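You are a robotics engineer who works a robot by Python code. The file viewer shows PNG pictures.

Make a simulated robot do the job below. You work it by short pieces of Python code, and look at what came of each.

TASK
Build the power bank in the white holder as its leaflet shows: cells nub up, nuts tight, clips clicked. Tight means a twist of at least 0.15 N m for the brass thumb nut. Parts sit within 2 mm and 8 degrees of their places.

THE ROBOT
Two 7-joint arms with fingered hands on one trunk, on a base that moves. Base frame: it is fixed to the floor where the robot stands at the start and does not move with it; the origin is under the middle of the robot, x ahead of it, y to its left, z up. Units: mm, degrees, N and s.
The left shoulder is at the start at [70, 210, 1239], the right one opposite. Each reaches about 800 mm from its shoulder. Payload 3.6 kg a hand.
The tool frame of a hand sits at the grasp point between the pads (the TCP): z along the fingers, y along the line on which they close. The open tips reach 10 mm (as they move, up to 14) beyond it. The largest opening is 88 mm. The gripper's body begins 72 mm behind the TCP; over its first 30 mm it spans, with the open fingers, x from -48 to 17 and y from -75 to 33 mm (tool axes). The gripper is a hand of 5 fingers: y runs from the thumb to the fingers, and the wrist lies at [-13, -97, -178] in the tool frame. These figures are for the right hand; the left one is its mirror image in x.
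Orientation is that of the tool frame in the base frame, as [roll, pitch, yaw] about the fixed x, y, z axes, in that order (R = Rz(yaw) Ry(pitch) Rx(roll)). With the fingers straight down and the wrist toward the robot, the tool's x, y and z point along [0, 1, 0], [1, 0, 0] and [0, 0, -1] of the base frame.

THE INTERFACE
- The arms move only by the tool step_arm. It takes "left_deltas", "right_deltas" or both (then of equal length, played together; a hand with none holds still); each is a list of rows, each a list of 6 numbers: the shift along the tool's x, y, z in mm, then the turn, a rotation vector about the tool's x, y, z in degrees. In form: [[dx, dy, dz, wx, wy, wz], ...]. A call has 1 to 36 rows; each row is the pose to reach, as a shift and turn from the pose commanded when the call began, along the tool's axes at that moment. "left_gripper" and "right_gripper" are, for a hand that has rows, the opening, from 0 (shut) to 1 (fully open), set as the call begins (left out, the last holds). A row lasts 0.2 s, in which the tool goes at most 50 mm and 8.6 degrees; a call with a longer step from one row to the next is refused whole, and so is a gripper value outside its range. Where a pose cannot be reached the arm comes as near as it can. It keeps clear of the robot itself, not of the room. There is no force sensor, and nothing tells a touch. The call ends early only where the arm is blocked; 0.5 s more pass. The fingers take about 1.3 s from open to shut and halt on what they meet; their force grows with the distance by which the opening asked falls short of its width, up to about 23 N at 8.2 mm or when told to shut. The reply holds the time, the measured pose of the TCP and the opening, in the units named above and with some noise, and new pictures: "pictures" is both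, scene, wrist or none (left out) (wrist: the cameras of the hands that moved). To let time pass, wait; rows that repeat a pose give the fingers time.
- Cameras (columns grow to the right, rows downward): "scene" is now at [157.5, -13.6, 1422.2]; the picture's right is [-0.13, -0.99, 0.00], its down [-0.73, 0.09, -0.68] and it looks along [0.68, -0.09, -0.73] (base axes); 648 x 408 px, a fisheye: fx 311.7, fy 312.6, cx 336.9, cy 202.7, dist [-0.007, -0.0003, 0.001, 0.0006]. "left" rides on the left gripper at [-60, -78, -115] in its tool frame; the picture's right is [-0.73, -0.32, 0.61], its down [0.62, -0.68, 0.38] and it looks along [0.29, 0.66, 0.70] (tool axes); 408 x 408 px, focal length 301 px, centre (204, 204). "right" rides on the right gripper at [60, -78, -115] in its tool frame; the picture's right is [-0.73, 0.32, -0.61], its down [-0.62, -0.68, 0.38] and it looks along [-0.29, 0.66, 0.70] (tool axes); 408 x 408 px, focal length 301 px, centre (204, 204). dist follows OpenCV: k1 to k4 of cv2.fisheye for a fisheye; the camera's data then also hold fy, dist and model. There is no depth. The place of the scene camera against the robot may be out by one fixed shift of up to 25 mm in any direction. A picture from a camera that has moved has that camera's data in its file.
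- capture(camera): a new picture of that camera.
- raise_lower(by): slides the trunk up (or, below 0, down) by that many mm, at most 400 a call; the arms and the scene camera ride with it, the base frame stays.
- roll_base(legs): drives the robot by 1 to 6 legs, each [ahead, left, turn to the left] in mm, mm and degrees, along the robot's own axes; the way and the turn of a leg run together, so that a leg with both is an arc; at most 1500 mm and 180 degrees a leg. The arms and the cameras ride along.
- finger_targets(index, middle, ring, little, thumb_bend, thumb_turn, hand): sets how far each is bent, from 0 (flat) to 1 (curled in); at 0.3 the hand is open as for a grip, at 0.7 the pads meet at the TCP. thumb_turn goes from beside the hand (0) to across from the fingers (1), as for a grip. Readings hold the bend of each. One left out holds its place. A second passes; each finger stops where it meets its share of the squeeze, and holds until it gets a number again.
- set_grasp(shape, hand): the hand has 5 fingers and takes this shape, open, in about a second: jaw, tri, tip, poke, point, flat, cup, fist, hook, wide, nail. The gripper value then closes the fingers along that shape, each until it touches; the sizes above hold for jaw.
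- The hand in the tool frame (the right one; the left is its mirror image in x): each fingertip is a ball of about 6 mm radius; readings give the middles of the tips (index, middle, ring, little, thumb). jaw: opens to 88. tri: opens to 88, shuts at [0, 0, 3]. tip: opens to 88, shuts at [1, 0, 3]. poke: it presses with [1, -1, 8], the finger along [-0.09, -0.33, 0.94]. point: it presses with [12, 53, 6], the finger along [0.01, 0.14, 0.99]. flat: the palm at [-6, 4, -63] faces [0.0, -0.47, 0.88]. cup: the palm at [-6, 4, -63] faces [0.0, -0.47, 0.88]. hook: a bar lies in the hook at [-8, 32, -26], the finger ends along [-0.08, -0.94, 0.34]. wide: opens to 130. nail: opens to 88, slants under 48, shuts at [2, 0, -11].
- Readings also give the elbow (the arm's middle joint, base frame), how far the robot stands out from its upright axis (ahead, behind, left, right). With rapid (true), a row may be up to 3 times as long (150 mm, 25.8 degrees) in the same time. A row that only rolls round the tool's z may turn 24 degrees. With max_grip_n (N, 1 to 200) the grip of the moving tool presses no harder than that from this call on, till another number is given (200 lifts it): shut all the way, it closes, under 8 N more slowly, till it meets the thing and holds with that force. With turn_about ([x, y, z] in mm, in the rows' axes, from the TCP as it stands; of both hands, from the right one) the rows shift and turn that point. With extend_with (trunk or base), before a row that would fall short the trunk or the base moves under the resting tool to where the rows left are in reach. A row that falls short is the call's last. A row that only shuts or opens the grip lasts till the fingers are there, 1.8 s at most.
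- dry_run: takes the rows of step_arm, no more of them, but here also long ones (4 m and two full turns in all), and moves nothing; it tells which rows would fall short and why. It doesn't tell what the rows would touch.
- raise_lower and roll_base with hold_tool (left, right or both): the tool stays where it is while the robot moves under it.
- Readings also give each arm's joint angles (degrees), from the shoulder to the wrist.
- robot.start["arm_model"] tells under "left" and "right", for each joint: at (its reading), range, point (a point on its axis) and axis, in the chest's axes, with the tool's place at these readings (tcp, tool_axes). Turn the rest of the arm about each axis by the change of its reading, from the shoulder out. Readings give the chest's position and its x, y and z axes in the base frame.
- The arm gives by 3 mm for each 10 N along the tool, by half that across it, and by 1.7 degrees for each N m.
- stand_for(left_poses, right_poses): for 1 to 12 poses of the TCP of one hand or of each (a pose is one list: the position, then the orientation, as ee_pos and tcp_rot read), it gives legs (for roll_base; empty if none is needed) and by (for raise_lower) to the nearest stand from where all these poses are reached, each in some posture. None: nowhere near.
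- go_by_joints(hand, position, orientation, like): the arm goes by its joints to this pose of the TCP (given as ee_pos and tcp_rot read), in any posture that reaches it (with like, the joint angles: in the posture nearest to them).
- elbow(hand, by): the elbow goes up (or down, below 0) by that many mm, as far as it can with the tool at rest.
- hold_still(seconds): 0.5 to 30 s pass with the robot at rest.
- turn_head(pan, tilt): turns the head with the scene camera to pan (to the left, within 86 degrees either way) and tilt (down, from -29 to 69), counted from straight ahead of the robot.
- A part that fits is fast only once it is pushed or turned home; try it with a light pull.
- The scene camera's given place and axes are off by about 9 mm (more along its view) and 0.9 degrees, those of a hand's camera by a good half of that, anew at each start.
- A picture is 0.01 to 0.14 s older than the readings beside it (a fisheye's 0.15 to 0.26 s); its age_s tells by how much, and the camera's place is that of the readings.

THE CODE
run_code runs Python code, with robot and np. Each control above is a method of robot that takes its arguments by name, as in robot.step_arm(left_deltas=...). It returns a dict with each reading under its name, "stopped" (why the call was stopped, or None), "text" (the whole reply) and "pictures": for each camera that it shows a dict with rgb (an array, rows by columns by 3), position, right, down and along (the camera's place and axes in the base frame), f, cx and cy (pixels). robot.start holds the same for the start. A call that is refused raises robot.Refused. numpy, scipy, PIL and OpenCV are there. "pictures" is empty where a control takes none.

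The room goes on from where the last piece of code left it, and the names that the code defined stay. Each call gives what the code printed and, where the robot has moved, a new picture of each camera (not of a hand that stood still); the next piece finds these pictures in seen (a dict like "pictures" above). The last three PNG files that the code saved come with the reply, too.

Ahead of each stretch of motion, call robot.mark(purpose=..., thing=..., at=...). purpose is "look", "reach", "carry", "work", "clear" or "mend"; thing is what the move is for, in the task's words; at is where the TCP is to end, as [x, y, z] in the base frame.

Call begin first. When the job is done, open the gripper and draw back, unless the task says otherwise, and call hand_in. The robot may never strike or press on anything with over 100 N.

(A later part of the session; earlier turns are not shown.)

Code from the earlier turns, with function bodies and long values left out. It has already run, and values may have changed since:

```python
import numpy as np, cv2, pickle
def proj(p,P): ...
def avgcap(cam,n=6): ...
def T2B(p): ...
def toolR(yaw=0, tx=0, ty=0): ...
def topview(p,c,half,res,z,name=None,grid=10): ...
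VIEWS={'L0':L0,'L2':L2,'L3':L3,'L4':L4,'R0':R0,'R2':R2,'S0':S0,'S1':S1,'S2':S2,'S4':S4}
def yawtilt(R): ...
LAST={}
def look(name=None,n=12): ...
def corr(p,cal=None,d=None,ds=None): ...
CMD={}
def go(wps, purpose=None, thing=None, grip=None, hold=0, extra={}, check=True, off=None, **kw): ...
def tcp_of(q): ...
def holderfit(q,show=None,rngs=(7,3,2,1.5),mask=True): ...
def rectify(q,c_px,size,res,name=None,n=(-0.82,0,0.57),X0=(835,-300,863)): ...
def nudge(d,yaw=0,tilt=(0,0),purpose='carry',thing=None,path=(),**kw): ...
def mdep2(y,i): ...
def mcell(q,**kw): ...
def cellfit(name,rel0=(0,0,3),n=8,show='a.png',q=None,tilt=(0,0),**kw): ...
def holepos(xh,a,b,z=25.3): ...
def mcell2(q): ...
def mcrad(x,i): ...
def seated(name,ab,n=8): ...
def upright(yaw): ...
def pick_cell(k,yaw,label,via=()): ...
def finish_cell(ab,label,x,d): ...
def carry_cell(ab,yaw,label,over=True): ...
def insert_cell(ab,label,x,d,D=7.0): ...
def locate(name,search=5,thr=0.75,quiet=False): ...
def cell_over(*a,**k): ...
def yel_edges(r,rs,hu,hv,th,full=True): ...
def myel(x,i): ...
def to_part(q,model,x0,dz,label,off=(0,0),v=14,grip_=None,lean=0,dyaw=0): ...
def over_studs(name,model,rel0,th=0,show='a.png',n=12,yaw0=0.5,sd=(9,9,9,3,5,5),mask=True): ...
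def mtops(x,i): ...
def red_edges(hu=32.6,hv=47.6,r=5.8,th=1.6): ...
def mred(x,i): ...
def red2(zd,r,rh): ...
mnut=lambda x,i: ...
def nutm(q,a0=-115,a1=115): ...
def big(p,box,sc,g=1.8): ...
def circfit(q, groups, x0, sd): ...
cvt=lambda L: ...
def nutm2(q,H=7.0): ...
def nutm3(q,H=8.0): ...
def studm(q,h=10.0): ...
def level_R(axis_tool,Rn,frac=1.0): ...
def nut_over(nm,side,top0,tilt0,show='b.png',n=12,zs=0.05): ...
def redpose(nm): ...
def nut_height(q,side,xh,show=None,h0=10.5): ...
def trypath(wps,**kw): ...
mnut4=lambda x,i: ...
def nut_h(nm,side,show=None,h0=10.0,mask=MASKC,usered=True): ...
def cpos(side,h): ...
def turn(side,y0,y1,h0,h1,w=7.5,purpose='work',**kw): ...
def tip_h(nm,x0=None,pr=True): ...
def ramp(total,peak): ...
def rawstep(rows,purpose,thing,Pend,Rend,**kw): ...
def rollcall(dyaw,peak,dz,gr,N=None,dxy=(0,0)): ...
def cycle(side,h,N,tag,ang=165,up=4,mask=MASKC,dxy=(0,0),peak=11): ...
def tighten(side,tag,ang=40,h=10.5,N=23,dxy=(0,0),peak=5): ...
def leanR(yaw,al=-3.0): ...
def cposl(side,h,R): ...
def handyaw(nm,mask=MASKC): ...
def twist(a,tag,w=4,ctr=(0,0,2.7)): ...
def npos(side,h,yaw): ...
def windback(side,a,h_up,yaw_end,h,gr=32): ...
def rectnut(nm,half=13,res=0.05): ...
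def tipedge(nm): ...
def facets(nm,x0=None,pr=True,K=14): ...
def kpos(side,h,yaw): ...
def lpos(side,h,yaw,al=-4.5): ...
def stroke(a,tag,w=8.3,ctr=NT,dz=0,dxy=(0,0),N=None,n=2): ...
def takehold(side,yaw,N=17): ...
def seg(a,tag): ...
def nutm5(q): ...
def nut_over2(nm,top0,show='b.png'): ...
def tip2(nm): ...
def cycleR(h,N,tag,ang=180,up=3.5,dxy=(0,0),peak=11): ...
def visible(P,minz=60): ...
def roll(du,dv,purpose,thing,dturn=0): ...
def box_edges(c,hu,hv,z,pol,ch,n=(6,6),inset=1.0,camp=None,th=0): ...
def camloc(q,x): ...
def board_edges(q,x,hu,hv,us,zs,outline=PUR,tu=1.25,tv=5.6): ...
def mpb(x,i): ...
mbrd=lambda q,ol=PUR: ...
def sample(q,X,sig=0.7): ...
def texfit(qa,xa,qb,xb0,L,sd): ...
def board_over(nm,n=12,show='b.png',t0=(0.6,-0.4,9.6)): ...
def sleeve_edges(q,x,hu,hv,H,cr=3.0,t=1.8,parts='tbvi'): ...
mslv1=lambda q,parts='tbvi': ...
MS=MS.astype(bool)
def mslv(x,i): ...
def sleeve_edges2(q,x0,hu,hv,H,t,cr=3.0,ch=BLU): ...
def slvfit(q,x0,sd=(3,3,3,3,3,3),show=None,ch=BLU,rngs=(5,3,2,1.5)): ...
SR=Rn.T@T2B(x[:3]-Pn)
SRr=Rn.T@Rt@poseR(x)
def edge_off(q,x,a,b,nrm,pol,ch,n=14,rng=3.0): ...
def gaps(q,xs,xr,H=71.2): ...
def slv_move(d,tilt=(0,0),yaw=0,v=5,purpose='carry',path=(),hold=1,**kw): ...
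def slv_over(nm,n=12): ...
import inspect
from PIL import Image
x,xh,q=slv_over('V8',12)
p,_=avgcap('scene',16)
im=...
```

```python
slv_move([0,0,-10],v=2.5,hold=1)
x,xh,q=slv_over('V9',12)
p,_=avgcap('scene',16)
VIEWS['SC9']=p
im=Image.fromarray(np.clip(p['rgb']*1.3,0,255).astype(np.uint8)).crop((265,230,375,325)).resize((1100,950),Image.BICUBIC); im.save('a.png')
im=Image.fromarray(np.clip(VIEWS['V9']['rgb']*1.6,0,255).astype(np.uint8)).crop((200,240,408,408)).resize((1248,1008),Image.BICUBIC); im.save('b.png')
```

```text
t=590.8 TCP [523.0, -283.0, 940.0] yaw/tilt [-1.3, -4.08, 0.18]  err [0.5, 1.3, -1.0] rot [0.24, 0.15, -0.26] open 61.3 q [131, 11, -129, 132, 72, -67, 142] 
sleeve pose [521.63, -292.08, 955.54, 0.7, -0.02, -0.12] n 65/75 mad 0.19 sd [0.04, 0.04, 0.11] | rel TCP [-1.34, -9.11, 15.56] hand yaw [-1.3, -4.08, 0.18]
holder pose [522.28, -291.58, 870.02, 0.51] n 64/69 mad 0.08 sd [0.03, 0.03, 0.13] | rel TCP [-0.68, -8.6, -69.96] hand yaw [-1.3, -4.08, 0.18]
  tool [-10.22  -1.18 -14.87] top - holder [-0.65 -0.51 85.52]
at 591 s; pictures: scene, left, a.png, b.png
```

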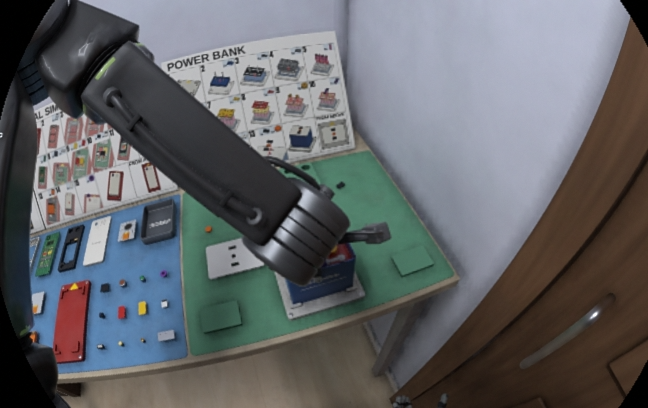

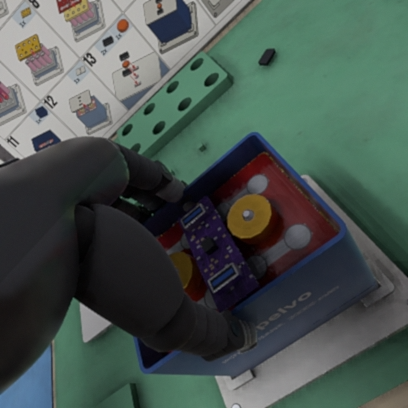

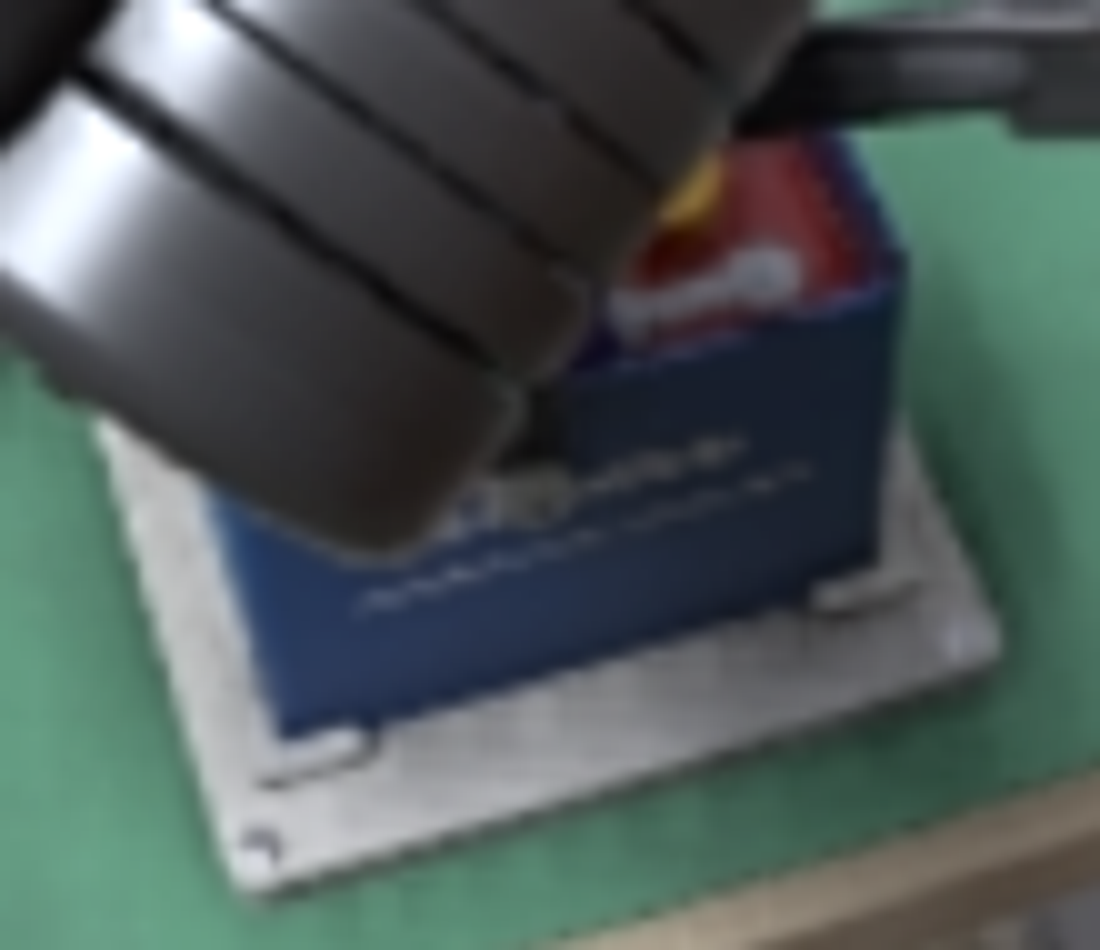

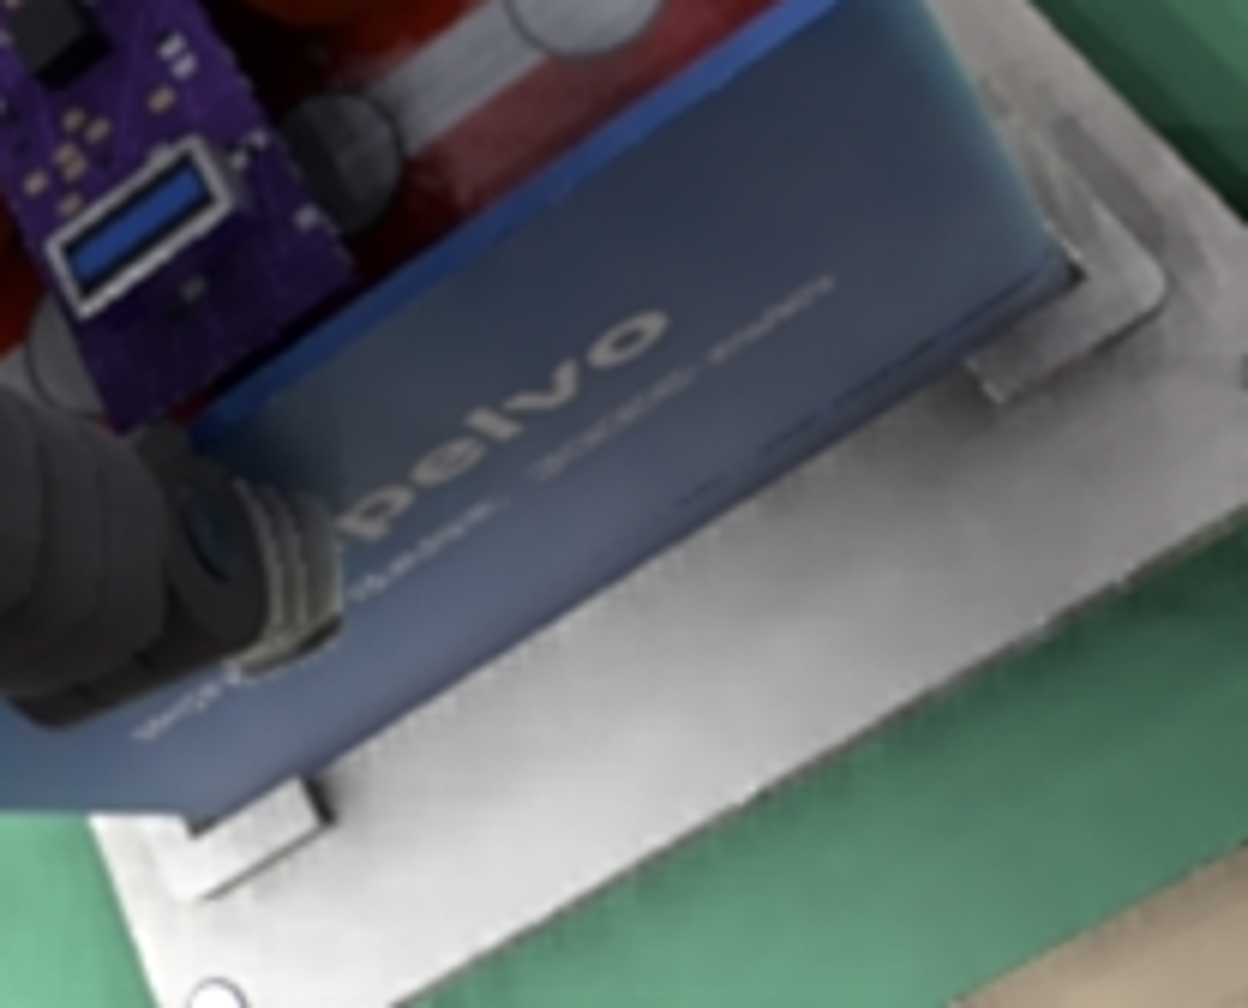

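```python
print(LAST['r']['left_fingertips'], LAST['r']['left_bend'], LAST['r']['left_opening'])
for k in ['V6','V7','V8','V9']:
    print(k, VIEWS[k]['tips'].tolist(), VIEWS[k]['open'])
Image.fromarray(np.clip(VIEWS['V9']['rgb']*1.5,0,255).astype(np.uint8)).resize((1224,1224),Image.LANCZOS).save('a.png')
Image.fromarray(np.clip(VIEWS['V8']['rgb']*1.5,0,255).astype(np.uint8)).resize((1224,1224),Image.LANCZOS).save('b.png')
```

```text
[[-4.0, 37.1, 3.5], [8.9, 35.7, 3.1], [23.0, 37.3, -0.6], [35.9, 37.1, -10.9], [-1.0, -37.4, 1.9]] [0.42, 0.43, 0.42, 0.44, 0.45, 0.99] 61.3
V6 [[-5.4, 40.0, 3.7], [10.2, 37.4, 4.5], [22.9, 37.7, -0.1], [35.8, 39.3, -10.2], [-1.5, -38.1, 2.5]] 66.7
V7 [[-5.4, 40.0, 3.7], [10.2, 37.4, 4.5], [22.9, 37.7, -0.1], [35.8, 39.3, -10.2], [-1.5, -38.1, 2.5]] 66.7
V8 [[-5.3, 38.7, 3.9], [10.4, 38.3, 2.6], [22.9, 37.7, -0.1], [36.1, 37.6, -11.4], [0.3, -38.9, 3.0]] 67.1
V9 [[-4.0, 37.1, 3.5], [8.9, 35.7, 3.1], [23.0, 37.3, -0.6], [35.9, 37.1, -10.9], [-1.0, -37.4, 1.9]] 61.3
at 591 s; pictures: a.png, b.png
```

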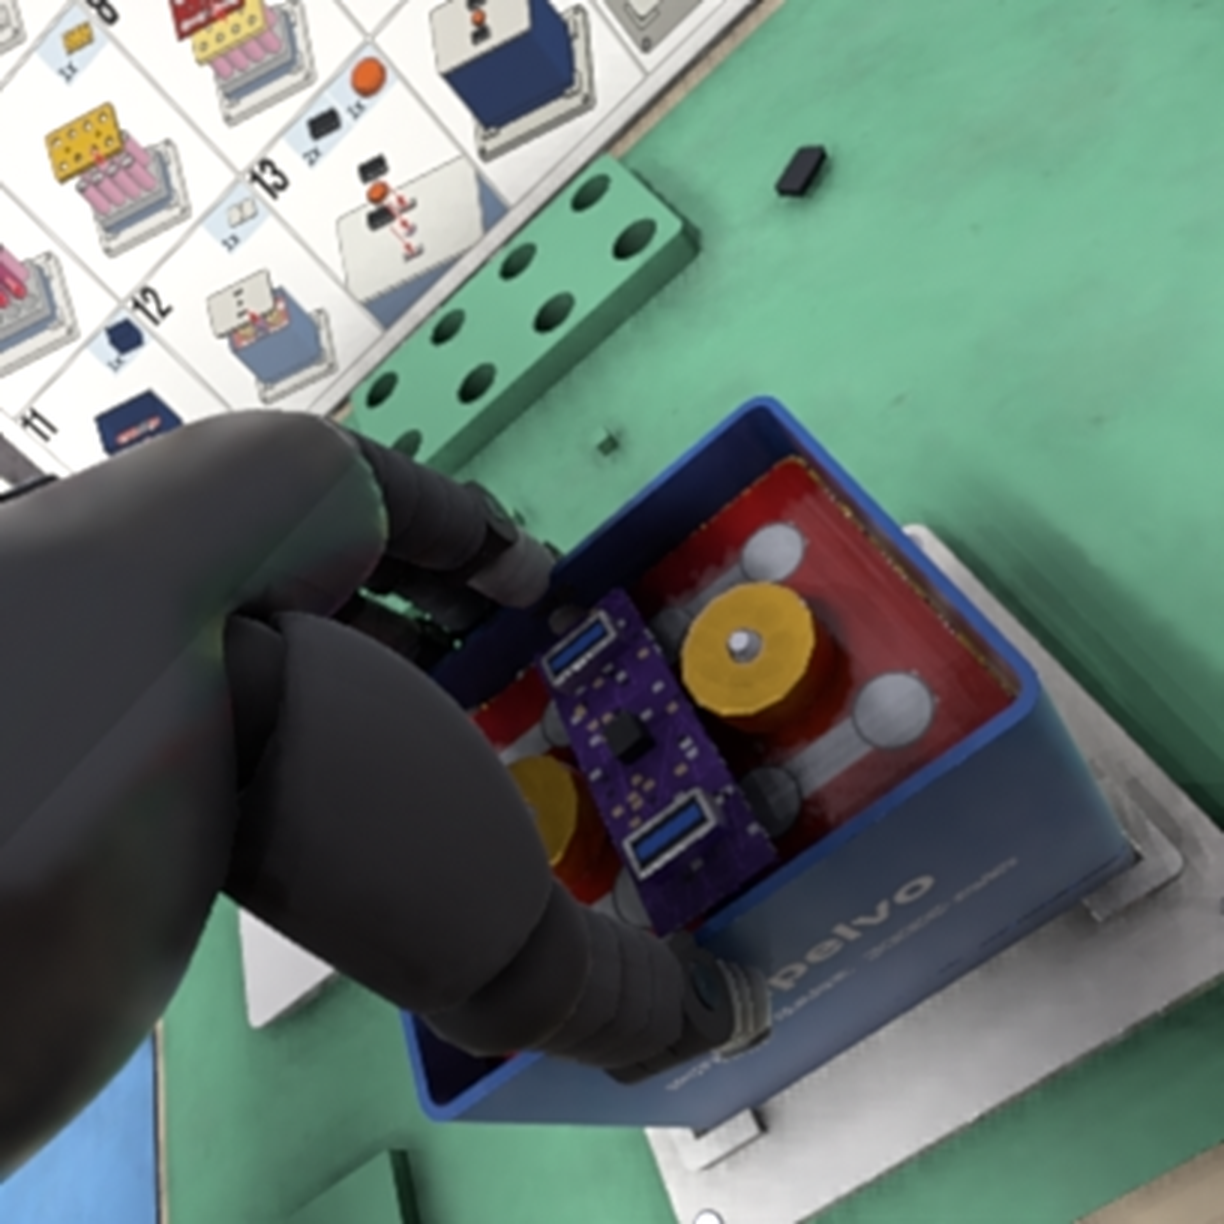

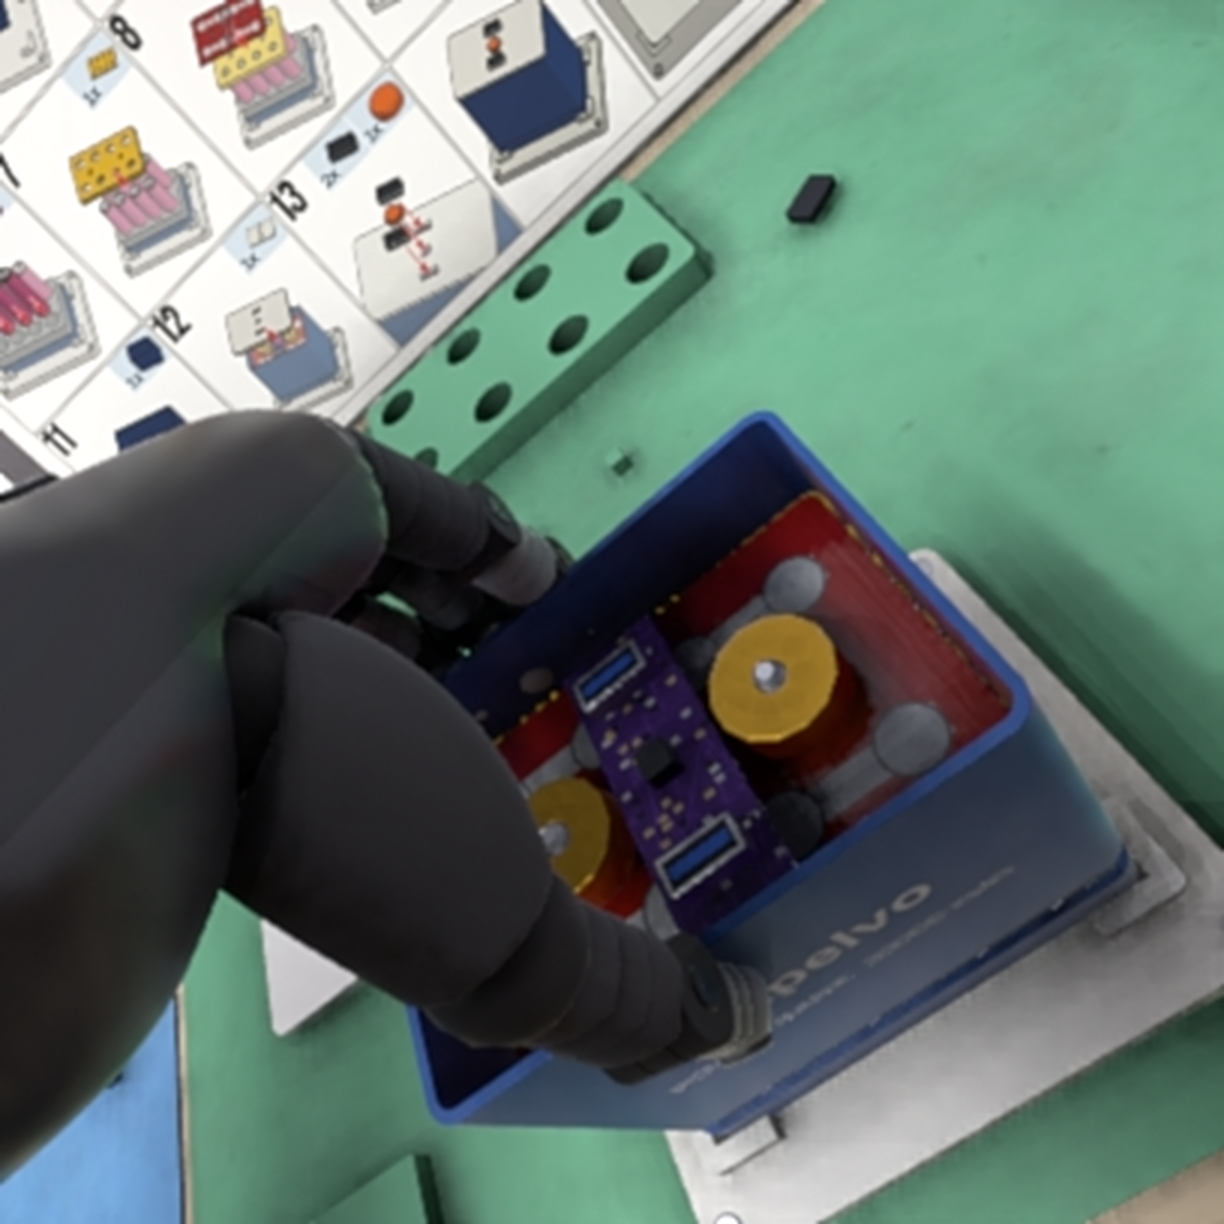

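```python
slv_move([0,0,-5],v=2.5,hold=0,purpose='work')
x,xh,q=slv_over('V10',8)
print(LAST['r']['left_fingertips'])
Image.fromarray(np.clip(VIEWS['V10']['rgb']*1.5,0,255).astype(np.uint8)).resize((1224,1224),Image.LANCZOS).save('a.png')
im=Image.fromarray(np.clip(VIEWS['V10']['rgb']*1.6,0,255).astype(np.uint8)).crop((200,240,408,408)).resize((1248,1008),Image.BICUBIC); im.save('b.png')
```

```text
t=591.8 TCP [522.4, -282.9, 935.9] yaw/tilt [-0.97, -3.36, -1.48]  err [-0.0, 1.4, -0.0] rot [0.93, -1.51, 0.08] open 61.4 q [130, 10, -129, 132, 72, -69, 144] 
sleeve pose [520.98, -293.08, 945.53, -0.65, 0.01, 0.0] n 38/53 mad 0.25 sd [0.11, 0.06, 0.46] | rel TCP [-1.4, -10.13, 9.65] hand yaw [-0.94, -3.32, -1.53]
holder pose [522.39, -292.21, 869.99, 0.46] n 59/66 mad 0.08 sd [0.04, 0.03, 0.12] | rel TCP [0.0, -9.26, -65.88] hand yaw [-0.94, -3.32, -1.53]
  tool [-10.7   -0.98  -9.08] top - holder [-1.41 -0.87 75.53]
[[-3.7, 38.4, 3.8], [9.3, 37.3, 2.8], [23.0, 37.3, -0.6], [36.5, 38.5, -11.6], [-0.9, -36.9, 1.4]]
at 593 s; pictures: scene, left, a.png, b.png
```

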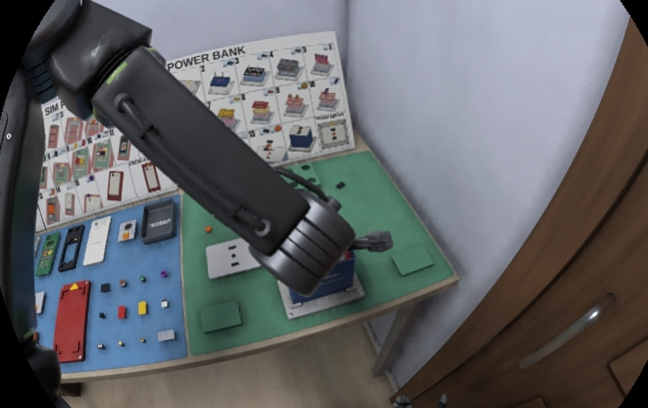

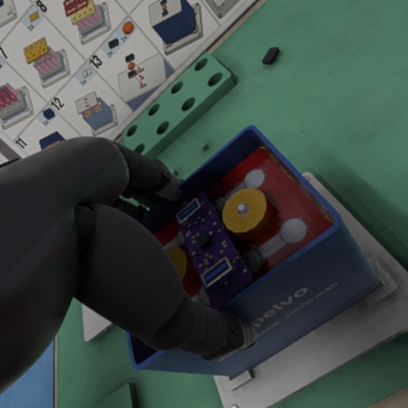

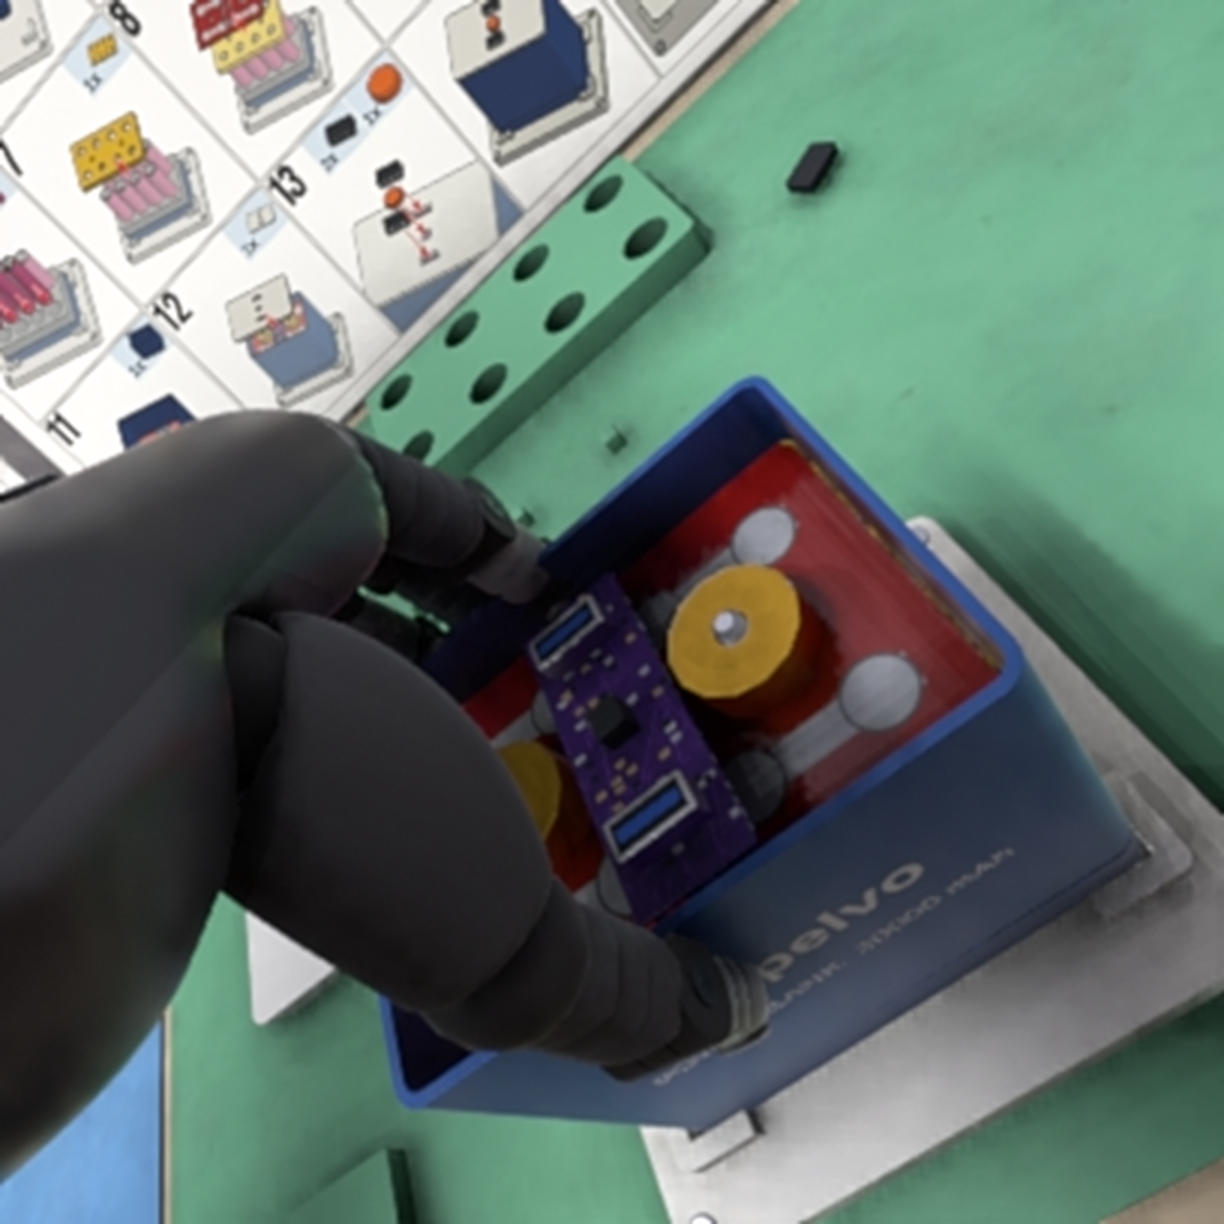

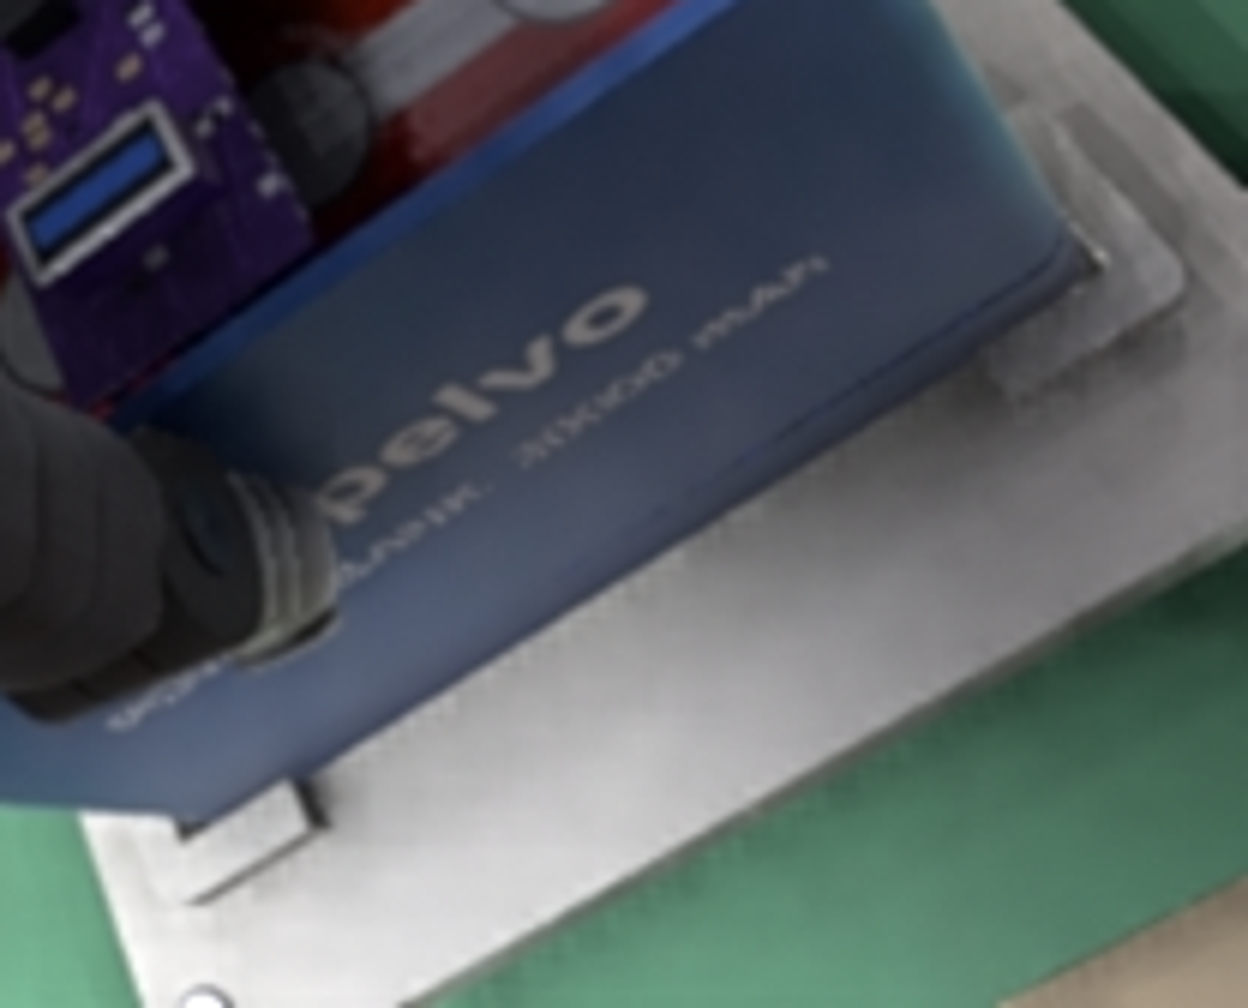

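```python
def slv_meas(nm,top=85.5,mask='MS'):
    q=corr(VIEWS[nm]); Pn,Rn=tcp_of(q)
    xh=holderfit(q,mask=MS if mask=='MS' else mask)
    x=slvfit(q,np.r_[xh[:3]+[-0.5,0,top],0.6,0,0])
    print('  tool',(Rn.T@T2B(x[:3]-Pn)).round(2),'top - holder',(x[:3]-xh[:3]).round(2),'yaw/tilt',x[3:].round(2))
    return x,xh,q
for k in ['V9','V10']: slv_meas(k)
```

```text
holder pose [522.28, -291.58, 870.02, 0.51] n 64/69 mad 0.08 sd [0.03, 0.03, 0.13] | rel TCP [-0.68, -8.6, -69.96] hand yaw [-1.3, -4.08, 0.18]
sleeve pose [521.62, -292.08, 955.62, 0.64, -0.03, -0.08] n 69/75 mad 0.21 sd [0.04, 0.04, 0.1] | rel TCP [-1.35, -9.1, 15.64] hand yaw [-1.3, -4.08, 0.18]
  tool [-10.22  -1.19 -14.95] top - holder [-0.67 -0.5  85.6 ] yaw/tilt [ 0.64 -0.03 -0.08]
holder pose [522.39, -292.21, 869.99, 0.46] n 59/66 mad 0.08 sd [0.04, 0.03, 0.12] | rel TCP [0.0, -9.26, -65.88] hand yaw [-0.94, -3.32, -1.53]
sleeve pose [521.82, -292.63, 955.48, 0.77, -0.01, -0.22] n 66/72 mad 0.15 sd [0.05, 0.04, 0.11] | rel TCP [-0.57, -9.68, 19.6] hand yaw [-0.94, -3.32, -1.53]
  tool [-10.81   0.12 -19.01] top - holder [-0.57 -0.42 85.48] yaw/tilt [ 0.77 -0.01 -0.22]
at 593 s; pictures: none, as the robot has not moved
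```

```python
R=toolR(0.3,0,2.0)
print(yawtilt(R), yawtilt(CMD['R']))
P0=CMD['P']+CMD['off']
tgt=np.array([521.6,-295.3,964.4])+CMD['off']
print(trypath([(P0+[0,0,2],CMD['R']),(tgt,R)]))
```

```text
[0.3 2.  0. ] [-1.03774527 -4.31889035  0.01847527]
(1, 'every row is in reach\nleft fingertips at the last pose, as now bent (base frame): [[625.0, -110.0, 958.0], [620.0, -98.0, 959.0], [616.0, -85.0, 963.0], [614.0, -72.0, 975.0], [553.0, -131.0, 960.0]]')
at 596 s; pictures: scene
```

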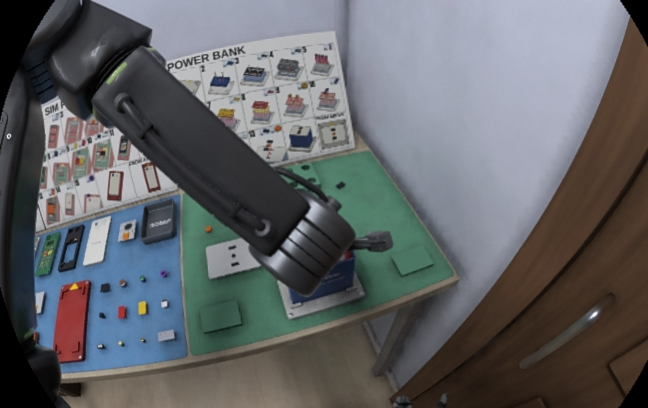

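```python
R=toolR(0.3,0,-2.0); print(yawtilt(R))
go([(P0+[0,0,1.5],CMD['R'],0.6),(tgt+[0,4,-8],R,10),(tgt,R,8)],'reach','blue sleeve',grip=79,hold=1)
p=look('V11',10)
x,xh,q=slv_meas('V11')
print(LAST['r']['left_fingertips'])
Image.fromarray(np.clip(VIEWS['V11']['rgb']*1.5,0,255).astype(np.uint8)).resize((1224,1224),Image.LANCZOS).save('a.png')
```

```text
[ 0.3 -2.   0. ]
t=601.5 TCP [521.3, -293.0, 962.3] yaw/tilt [0.15, -2.44, -0.03]  err [-0.3, 2.3, -2.1] rot [-0.44, -0.04, -0.15] open 79.6 q [133, 10, -125, 129, 80, -70, 138] 
holder pose [522.17, -289.97, 870.2, 0.45] n 80/90 mad 0.07 sd [0.04, 0.03, 0.13] | rel TCP [0.86, 3.03, -92.1] hand yaw [0.15, -2.44, -0.03]
sleeve pose [521.59, -289.51, 955.74, 0.25, -1.23, 0.35] n 69/78 mad 0.19 sd [0.05, 0.15, 0.1] | rel TCP [0.29, 3.5, -6.56] hand yaw [0.15, -2.44, -0.03]
  tool [3.78 0.29 6.4 ] top - holder [-0.57  0.47 85.54] yaw/tilt [ 0.25 -1.23  0.35]
[[-5.0, 43.3, 3.7], [9.5, 45.8, 4.0], [22.9, 45.5, 1.4], [36.9, 44.6, -13.9], [-0.1, -46.0, 1.7]]
at 601 s; pictures: scene, left, a.png
```

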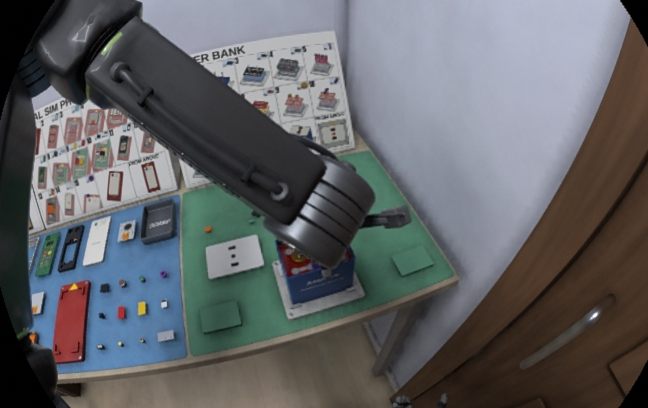

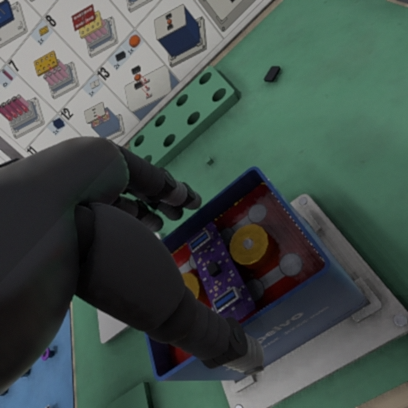

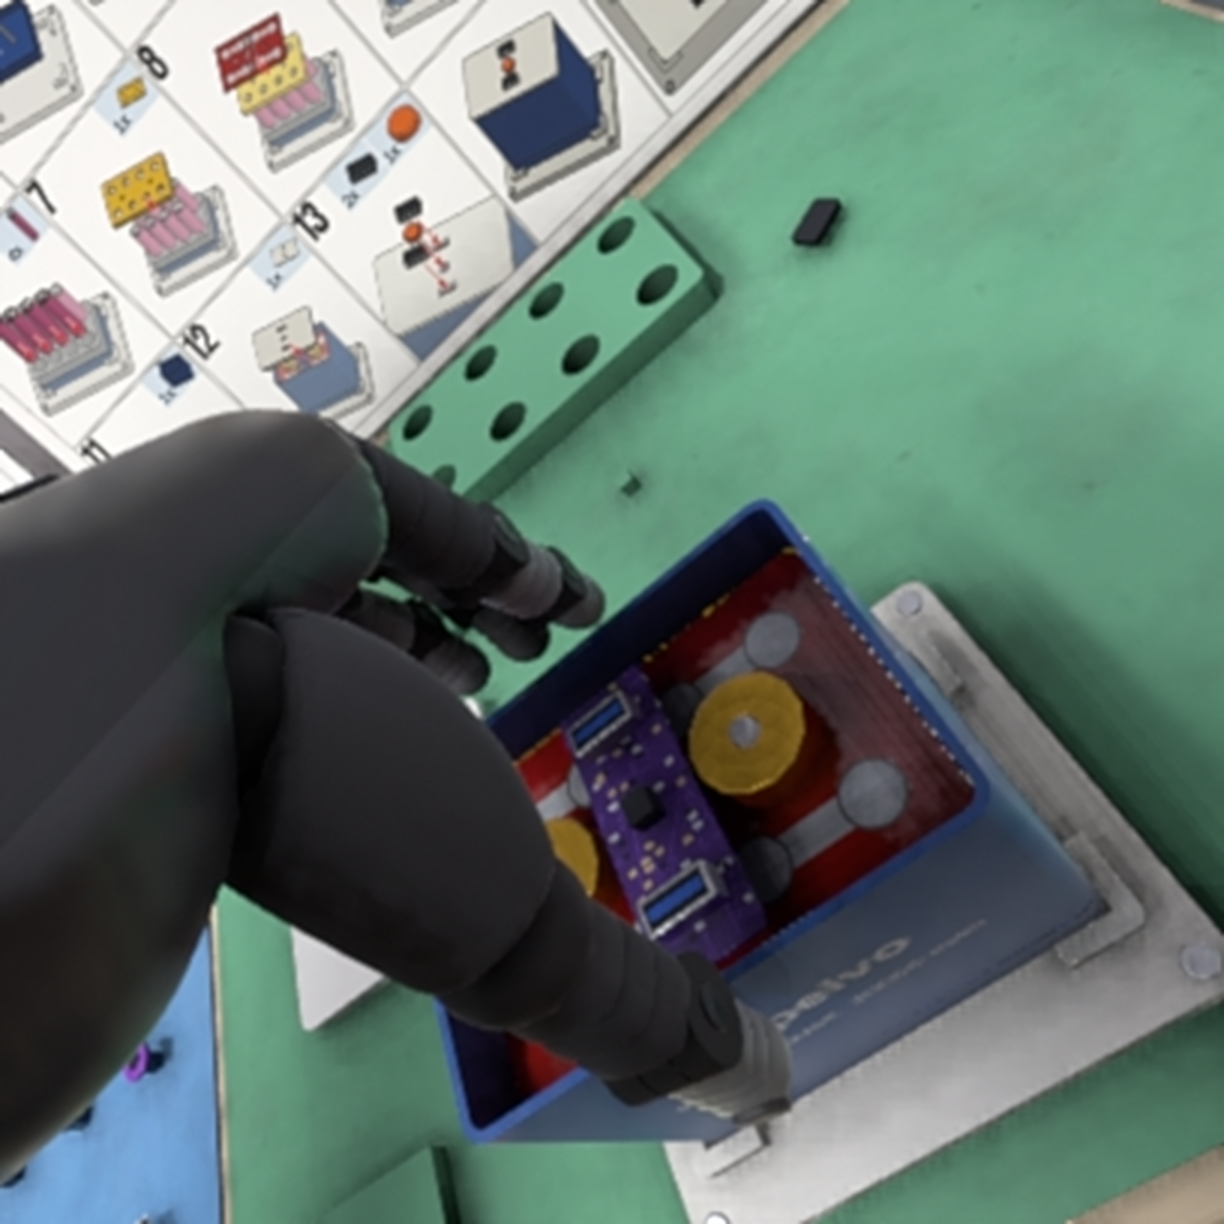

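```python
nudge([0,0,1.5],purpose='reach',thing='blue sleeve',v=3,grip=0,hold=3,extra={'max_grip_n':10})
p=look('V12',10)
x,xh,q=slv_meas('V12')
print(LAST['r']['left_fingertips'])
Image.fromarray(np.clip(VIEWS['V12']['rgb']*1.5,0,255).astype(np.uint8)).resize((1224,1224),Image.LANCZOS).save('a.png')
```

```text
t=602.9 TCP [521.7, -295.2, 965.6] yaw/tilt [0.16, -2.39, -0.22]  err [0.1, 0.1, -0.3] rot [-0.39, -0.22, -0.14] open 62.8 q [133, 10, -125, 129, 80, -70, 138] 
holder pose [523.1, -292.39, 871.68, 0.44] n 78/88 mad 0.09 sd [0.04, 0.03, 0.14] | rel TCP [1.43, 2.81, -93.92] hand yaw [0.16, -2.39, -0.22]
sleeve pose [522.49, -292.35, 957.21, 0.35, -0.93, 0.26] n 61/70 mad 0.14 sd [0.05, 0.13, 0.12] | rel TCP [0.82, 2.84, -8.39] hand yaw [0.16, -2.39, -0.22]
  tool [3.19 0.8  8.26] top - holder [-0.61  0.03 85.54] yaw/tilt [ 0.35 -0.93  0.26]
[[-5.6, 39.0, 5.4], [9.2, 37.2, 3.6], [23.1, 36.8, -0.1], [35.3, 35.0, -9.3], [-0.1, -32.3, 3.1]]
at 603 s; pictures: scene, left, a.png
```

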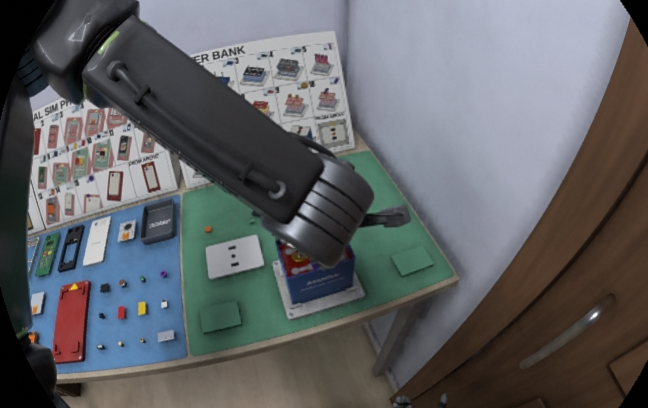

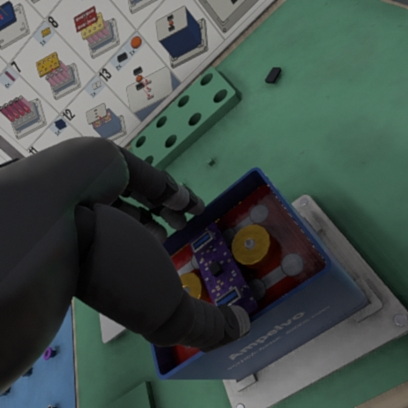

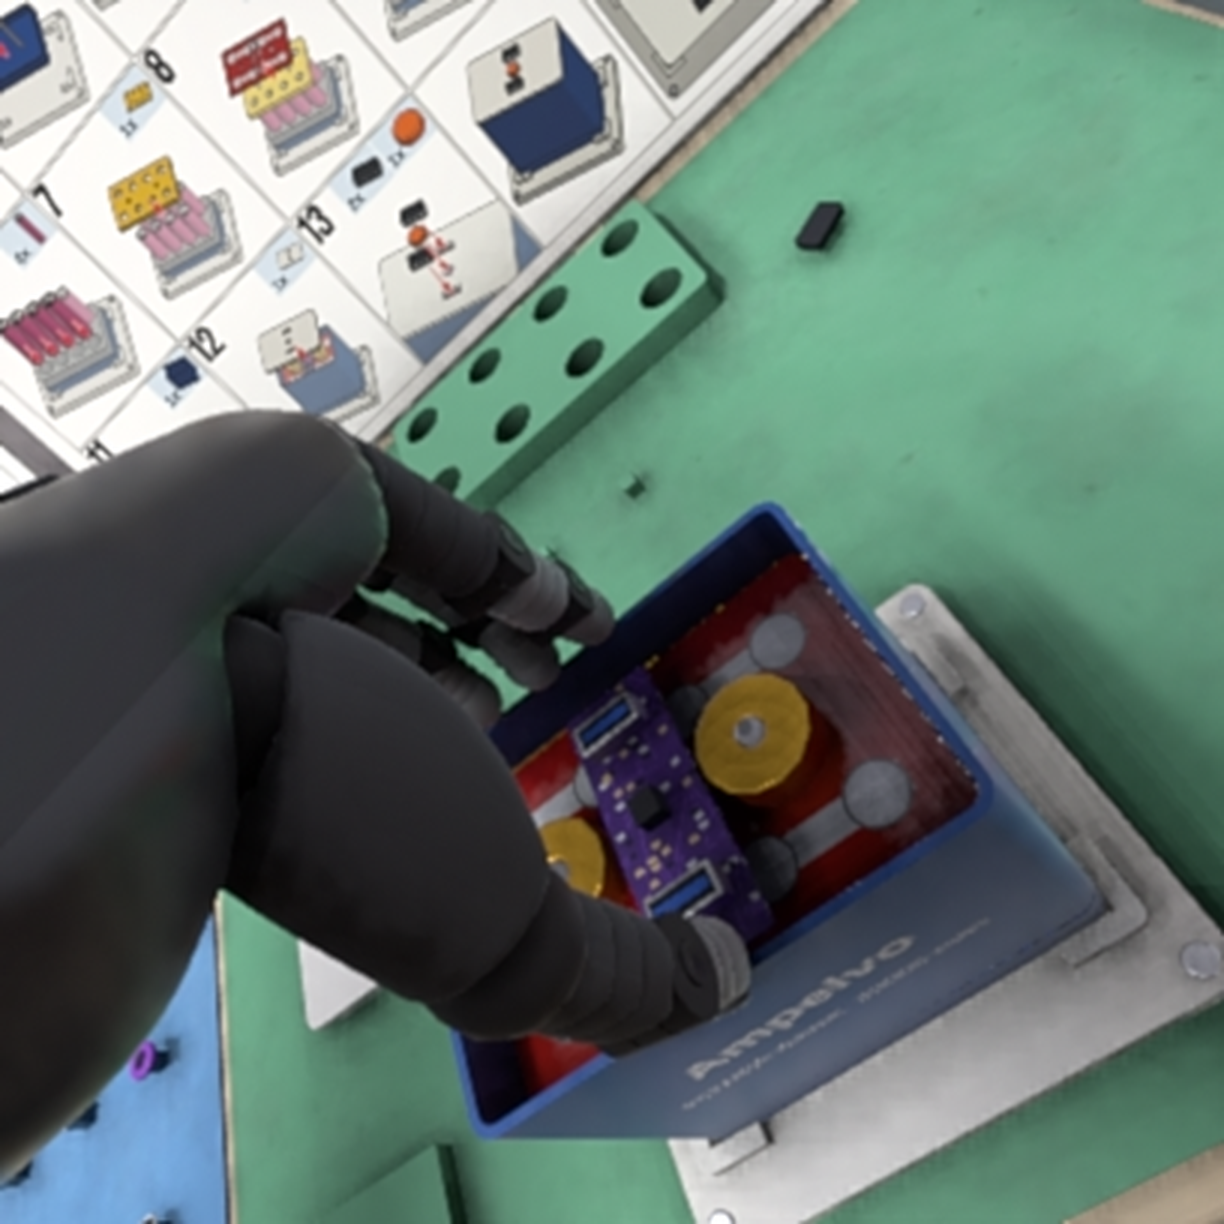

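```python
nudge([0,0,-8],purpose='work',thing='blue sleeve',v=2.7,hold=0)
p=look('V13',8)
x,xh,q=slv_meas('V13',84.8)
print(LAST['r']['left_fingertips'])
Image.fromarray(np.clip(VIEWS['V13']['rgb']*1.5,0,255).astype(np.uint8)).resize((1224,1224),Image.LANCZOS).save('a.png')
```

```text
t=603.9 TCP [519.1, -295.7, 963.7] yaw/tilt [0.09, -2.57, -0.37]  err [-2.5, -0.4, 5.8] rot [-0.57, -0.37, -0.21] open 61.7 q [133, 10, -125, 129, 80, -70, 138] 
holder pose [521.93, -292.56, 869.94, 0.37] n 78/90 mad 0.10 sd [0.04, 0.03, 0.14] | rel TCP [2.83, 3.1, -93.79] hand yaw [0.09, -2.57, -0.37]
sleeve pose [521.5, -292.22, 955.32, 0.24, -1.12, 0.32] n 58/71 mad 0.19 sd [0.05, 0.17, 0.13] | rel TCP [2.4, 3.43, -8.41] hand yaw [0.09, -2.57, -0.37]
  tool [3.8  2.35 8.27] top - holder [-0.43  0.34 85.38] yaw/tilt [ 0.24 -1.12  0.32]
[[-4.2, 33.5, 6.3], [9.1, 38.9, 2.8], [22.7, 36.3, -0.4], [35.3, 35.0, -9.3], [0.5, -30.9, 3.3]]
at 604 s; pictures: scene, a.png
```

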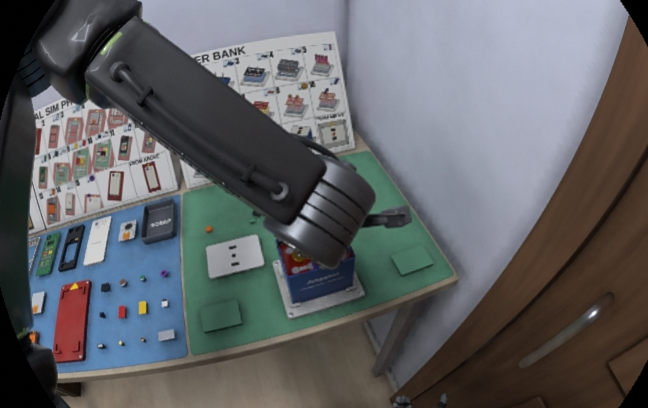

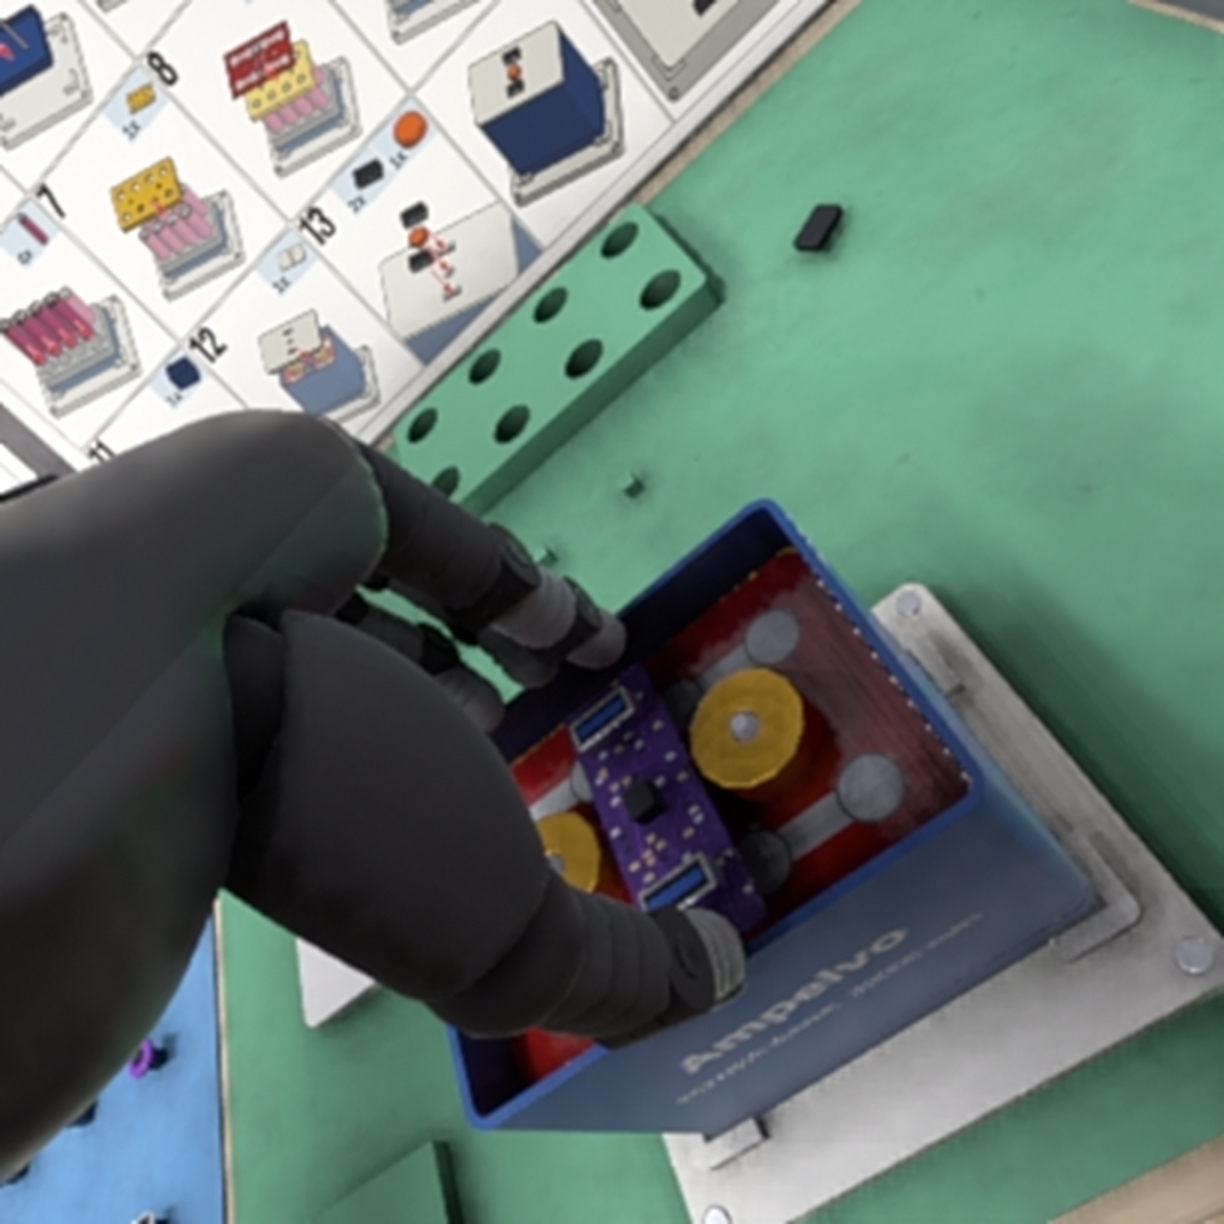

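```python
import cv2
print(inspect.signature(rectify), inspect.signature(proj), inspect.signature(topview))
def wallview(nm,uoff=-36.0,mask=MS,res=8):
    q=corr(VIEWS[nm]); xh=holderfit(q,mask=mask)
    vs=np.arange(58,-58,-1/res); zs=np.arange(92,-4,-1/res)
    V,Z=np.meshgrid(vs,zs); a=np.radians(0.6)
    P=np.stack([xh[0]+uoff*np.cos(a)-V*np.sin(a),xh[1]+uoff*np.sin(a)+V*np.cos(a),xh[2]+Z],-1)
    px=proj(q,P.reshape(-1,3)).reshape(P.shape[:2]+(-1,))
    im=cv2.remap(q['rgb'].astype(np.float32),px[...,0].astype(np.float32),px[...,1].astype(np.float32),cv2.INTER_CUBIC)
    return im,vs,zs
try:
    ims=[wallview(k)[0] for k in ['V9','V11','V12','V13']]
    ims=[np.clip(i/np.percentile(i,97)*330,0,255).astype(np.uint8) for i in ims]
    Image.fromarray(np.vstack([np.hstack(ims[:2]),np.hstack(ims[2:])])).save('a.png')
except Exception as e:
    import traceback; traceback.print_exc()
```

```text
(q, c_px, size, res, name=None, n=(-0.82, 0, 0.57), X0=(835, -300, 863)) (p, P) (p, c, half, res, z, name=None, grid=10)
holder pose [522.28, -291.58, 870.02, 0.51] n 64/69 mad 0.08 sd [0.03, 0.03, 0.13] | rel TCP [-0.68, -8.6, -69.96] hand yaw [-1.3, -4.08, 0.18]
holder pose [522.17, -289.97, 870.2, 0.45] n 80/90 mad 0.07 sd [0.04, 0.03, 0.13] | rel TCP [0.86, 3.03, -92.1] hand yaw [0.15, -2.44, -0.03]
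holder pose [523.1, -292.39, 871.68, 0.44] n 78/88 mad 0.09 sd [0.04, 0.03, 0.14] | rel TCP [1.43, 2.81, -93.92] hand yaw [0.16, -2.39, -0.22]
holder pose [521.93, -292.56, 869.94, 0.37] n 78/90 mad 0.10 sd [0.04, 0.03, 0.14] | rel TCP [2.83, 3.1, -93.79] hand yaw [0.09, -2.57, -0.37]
at 604 s; pictures: a.png
```

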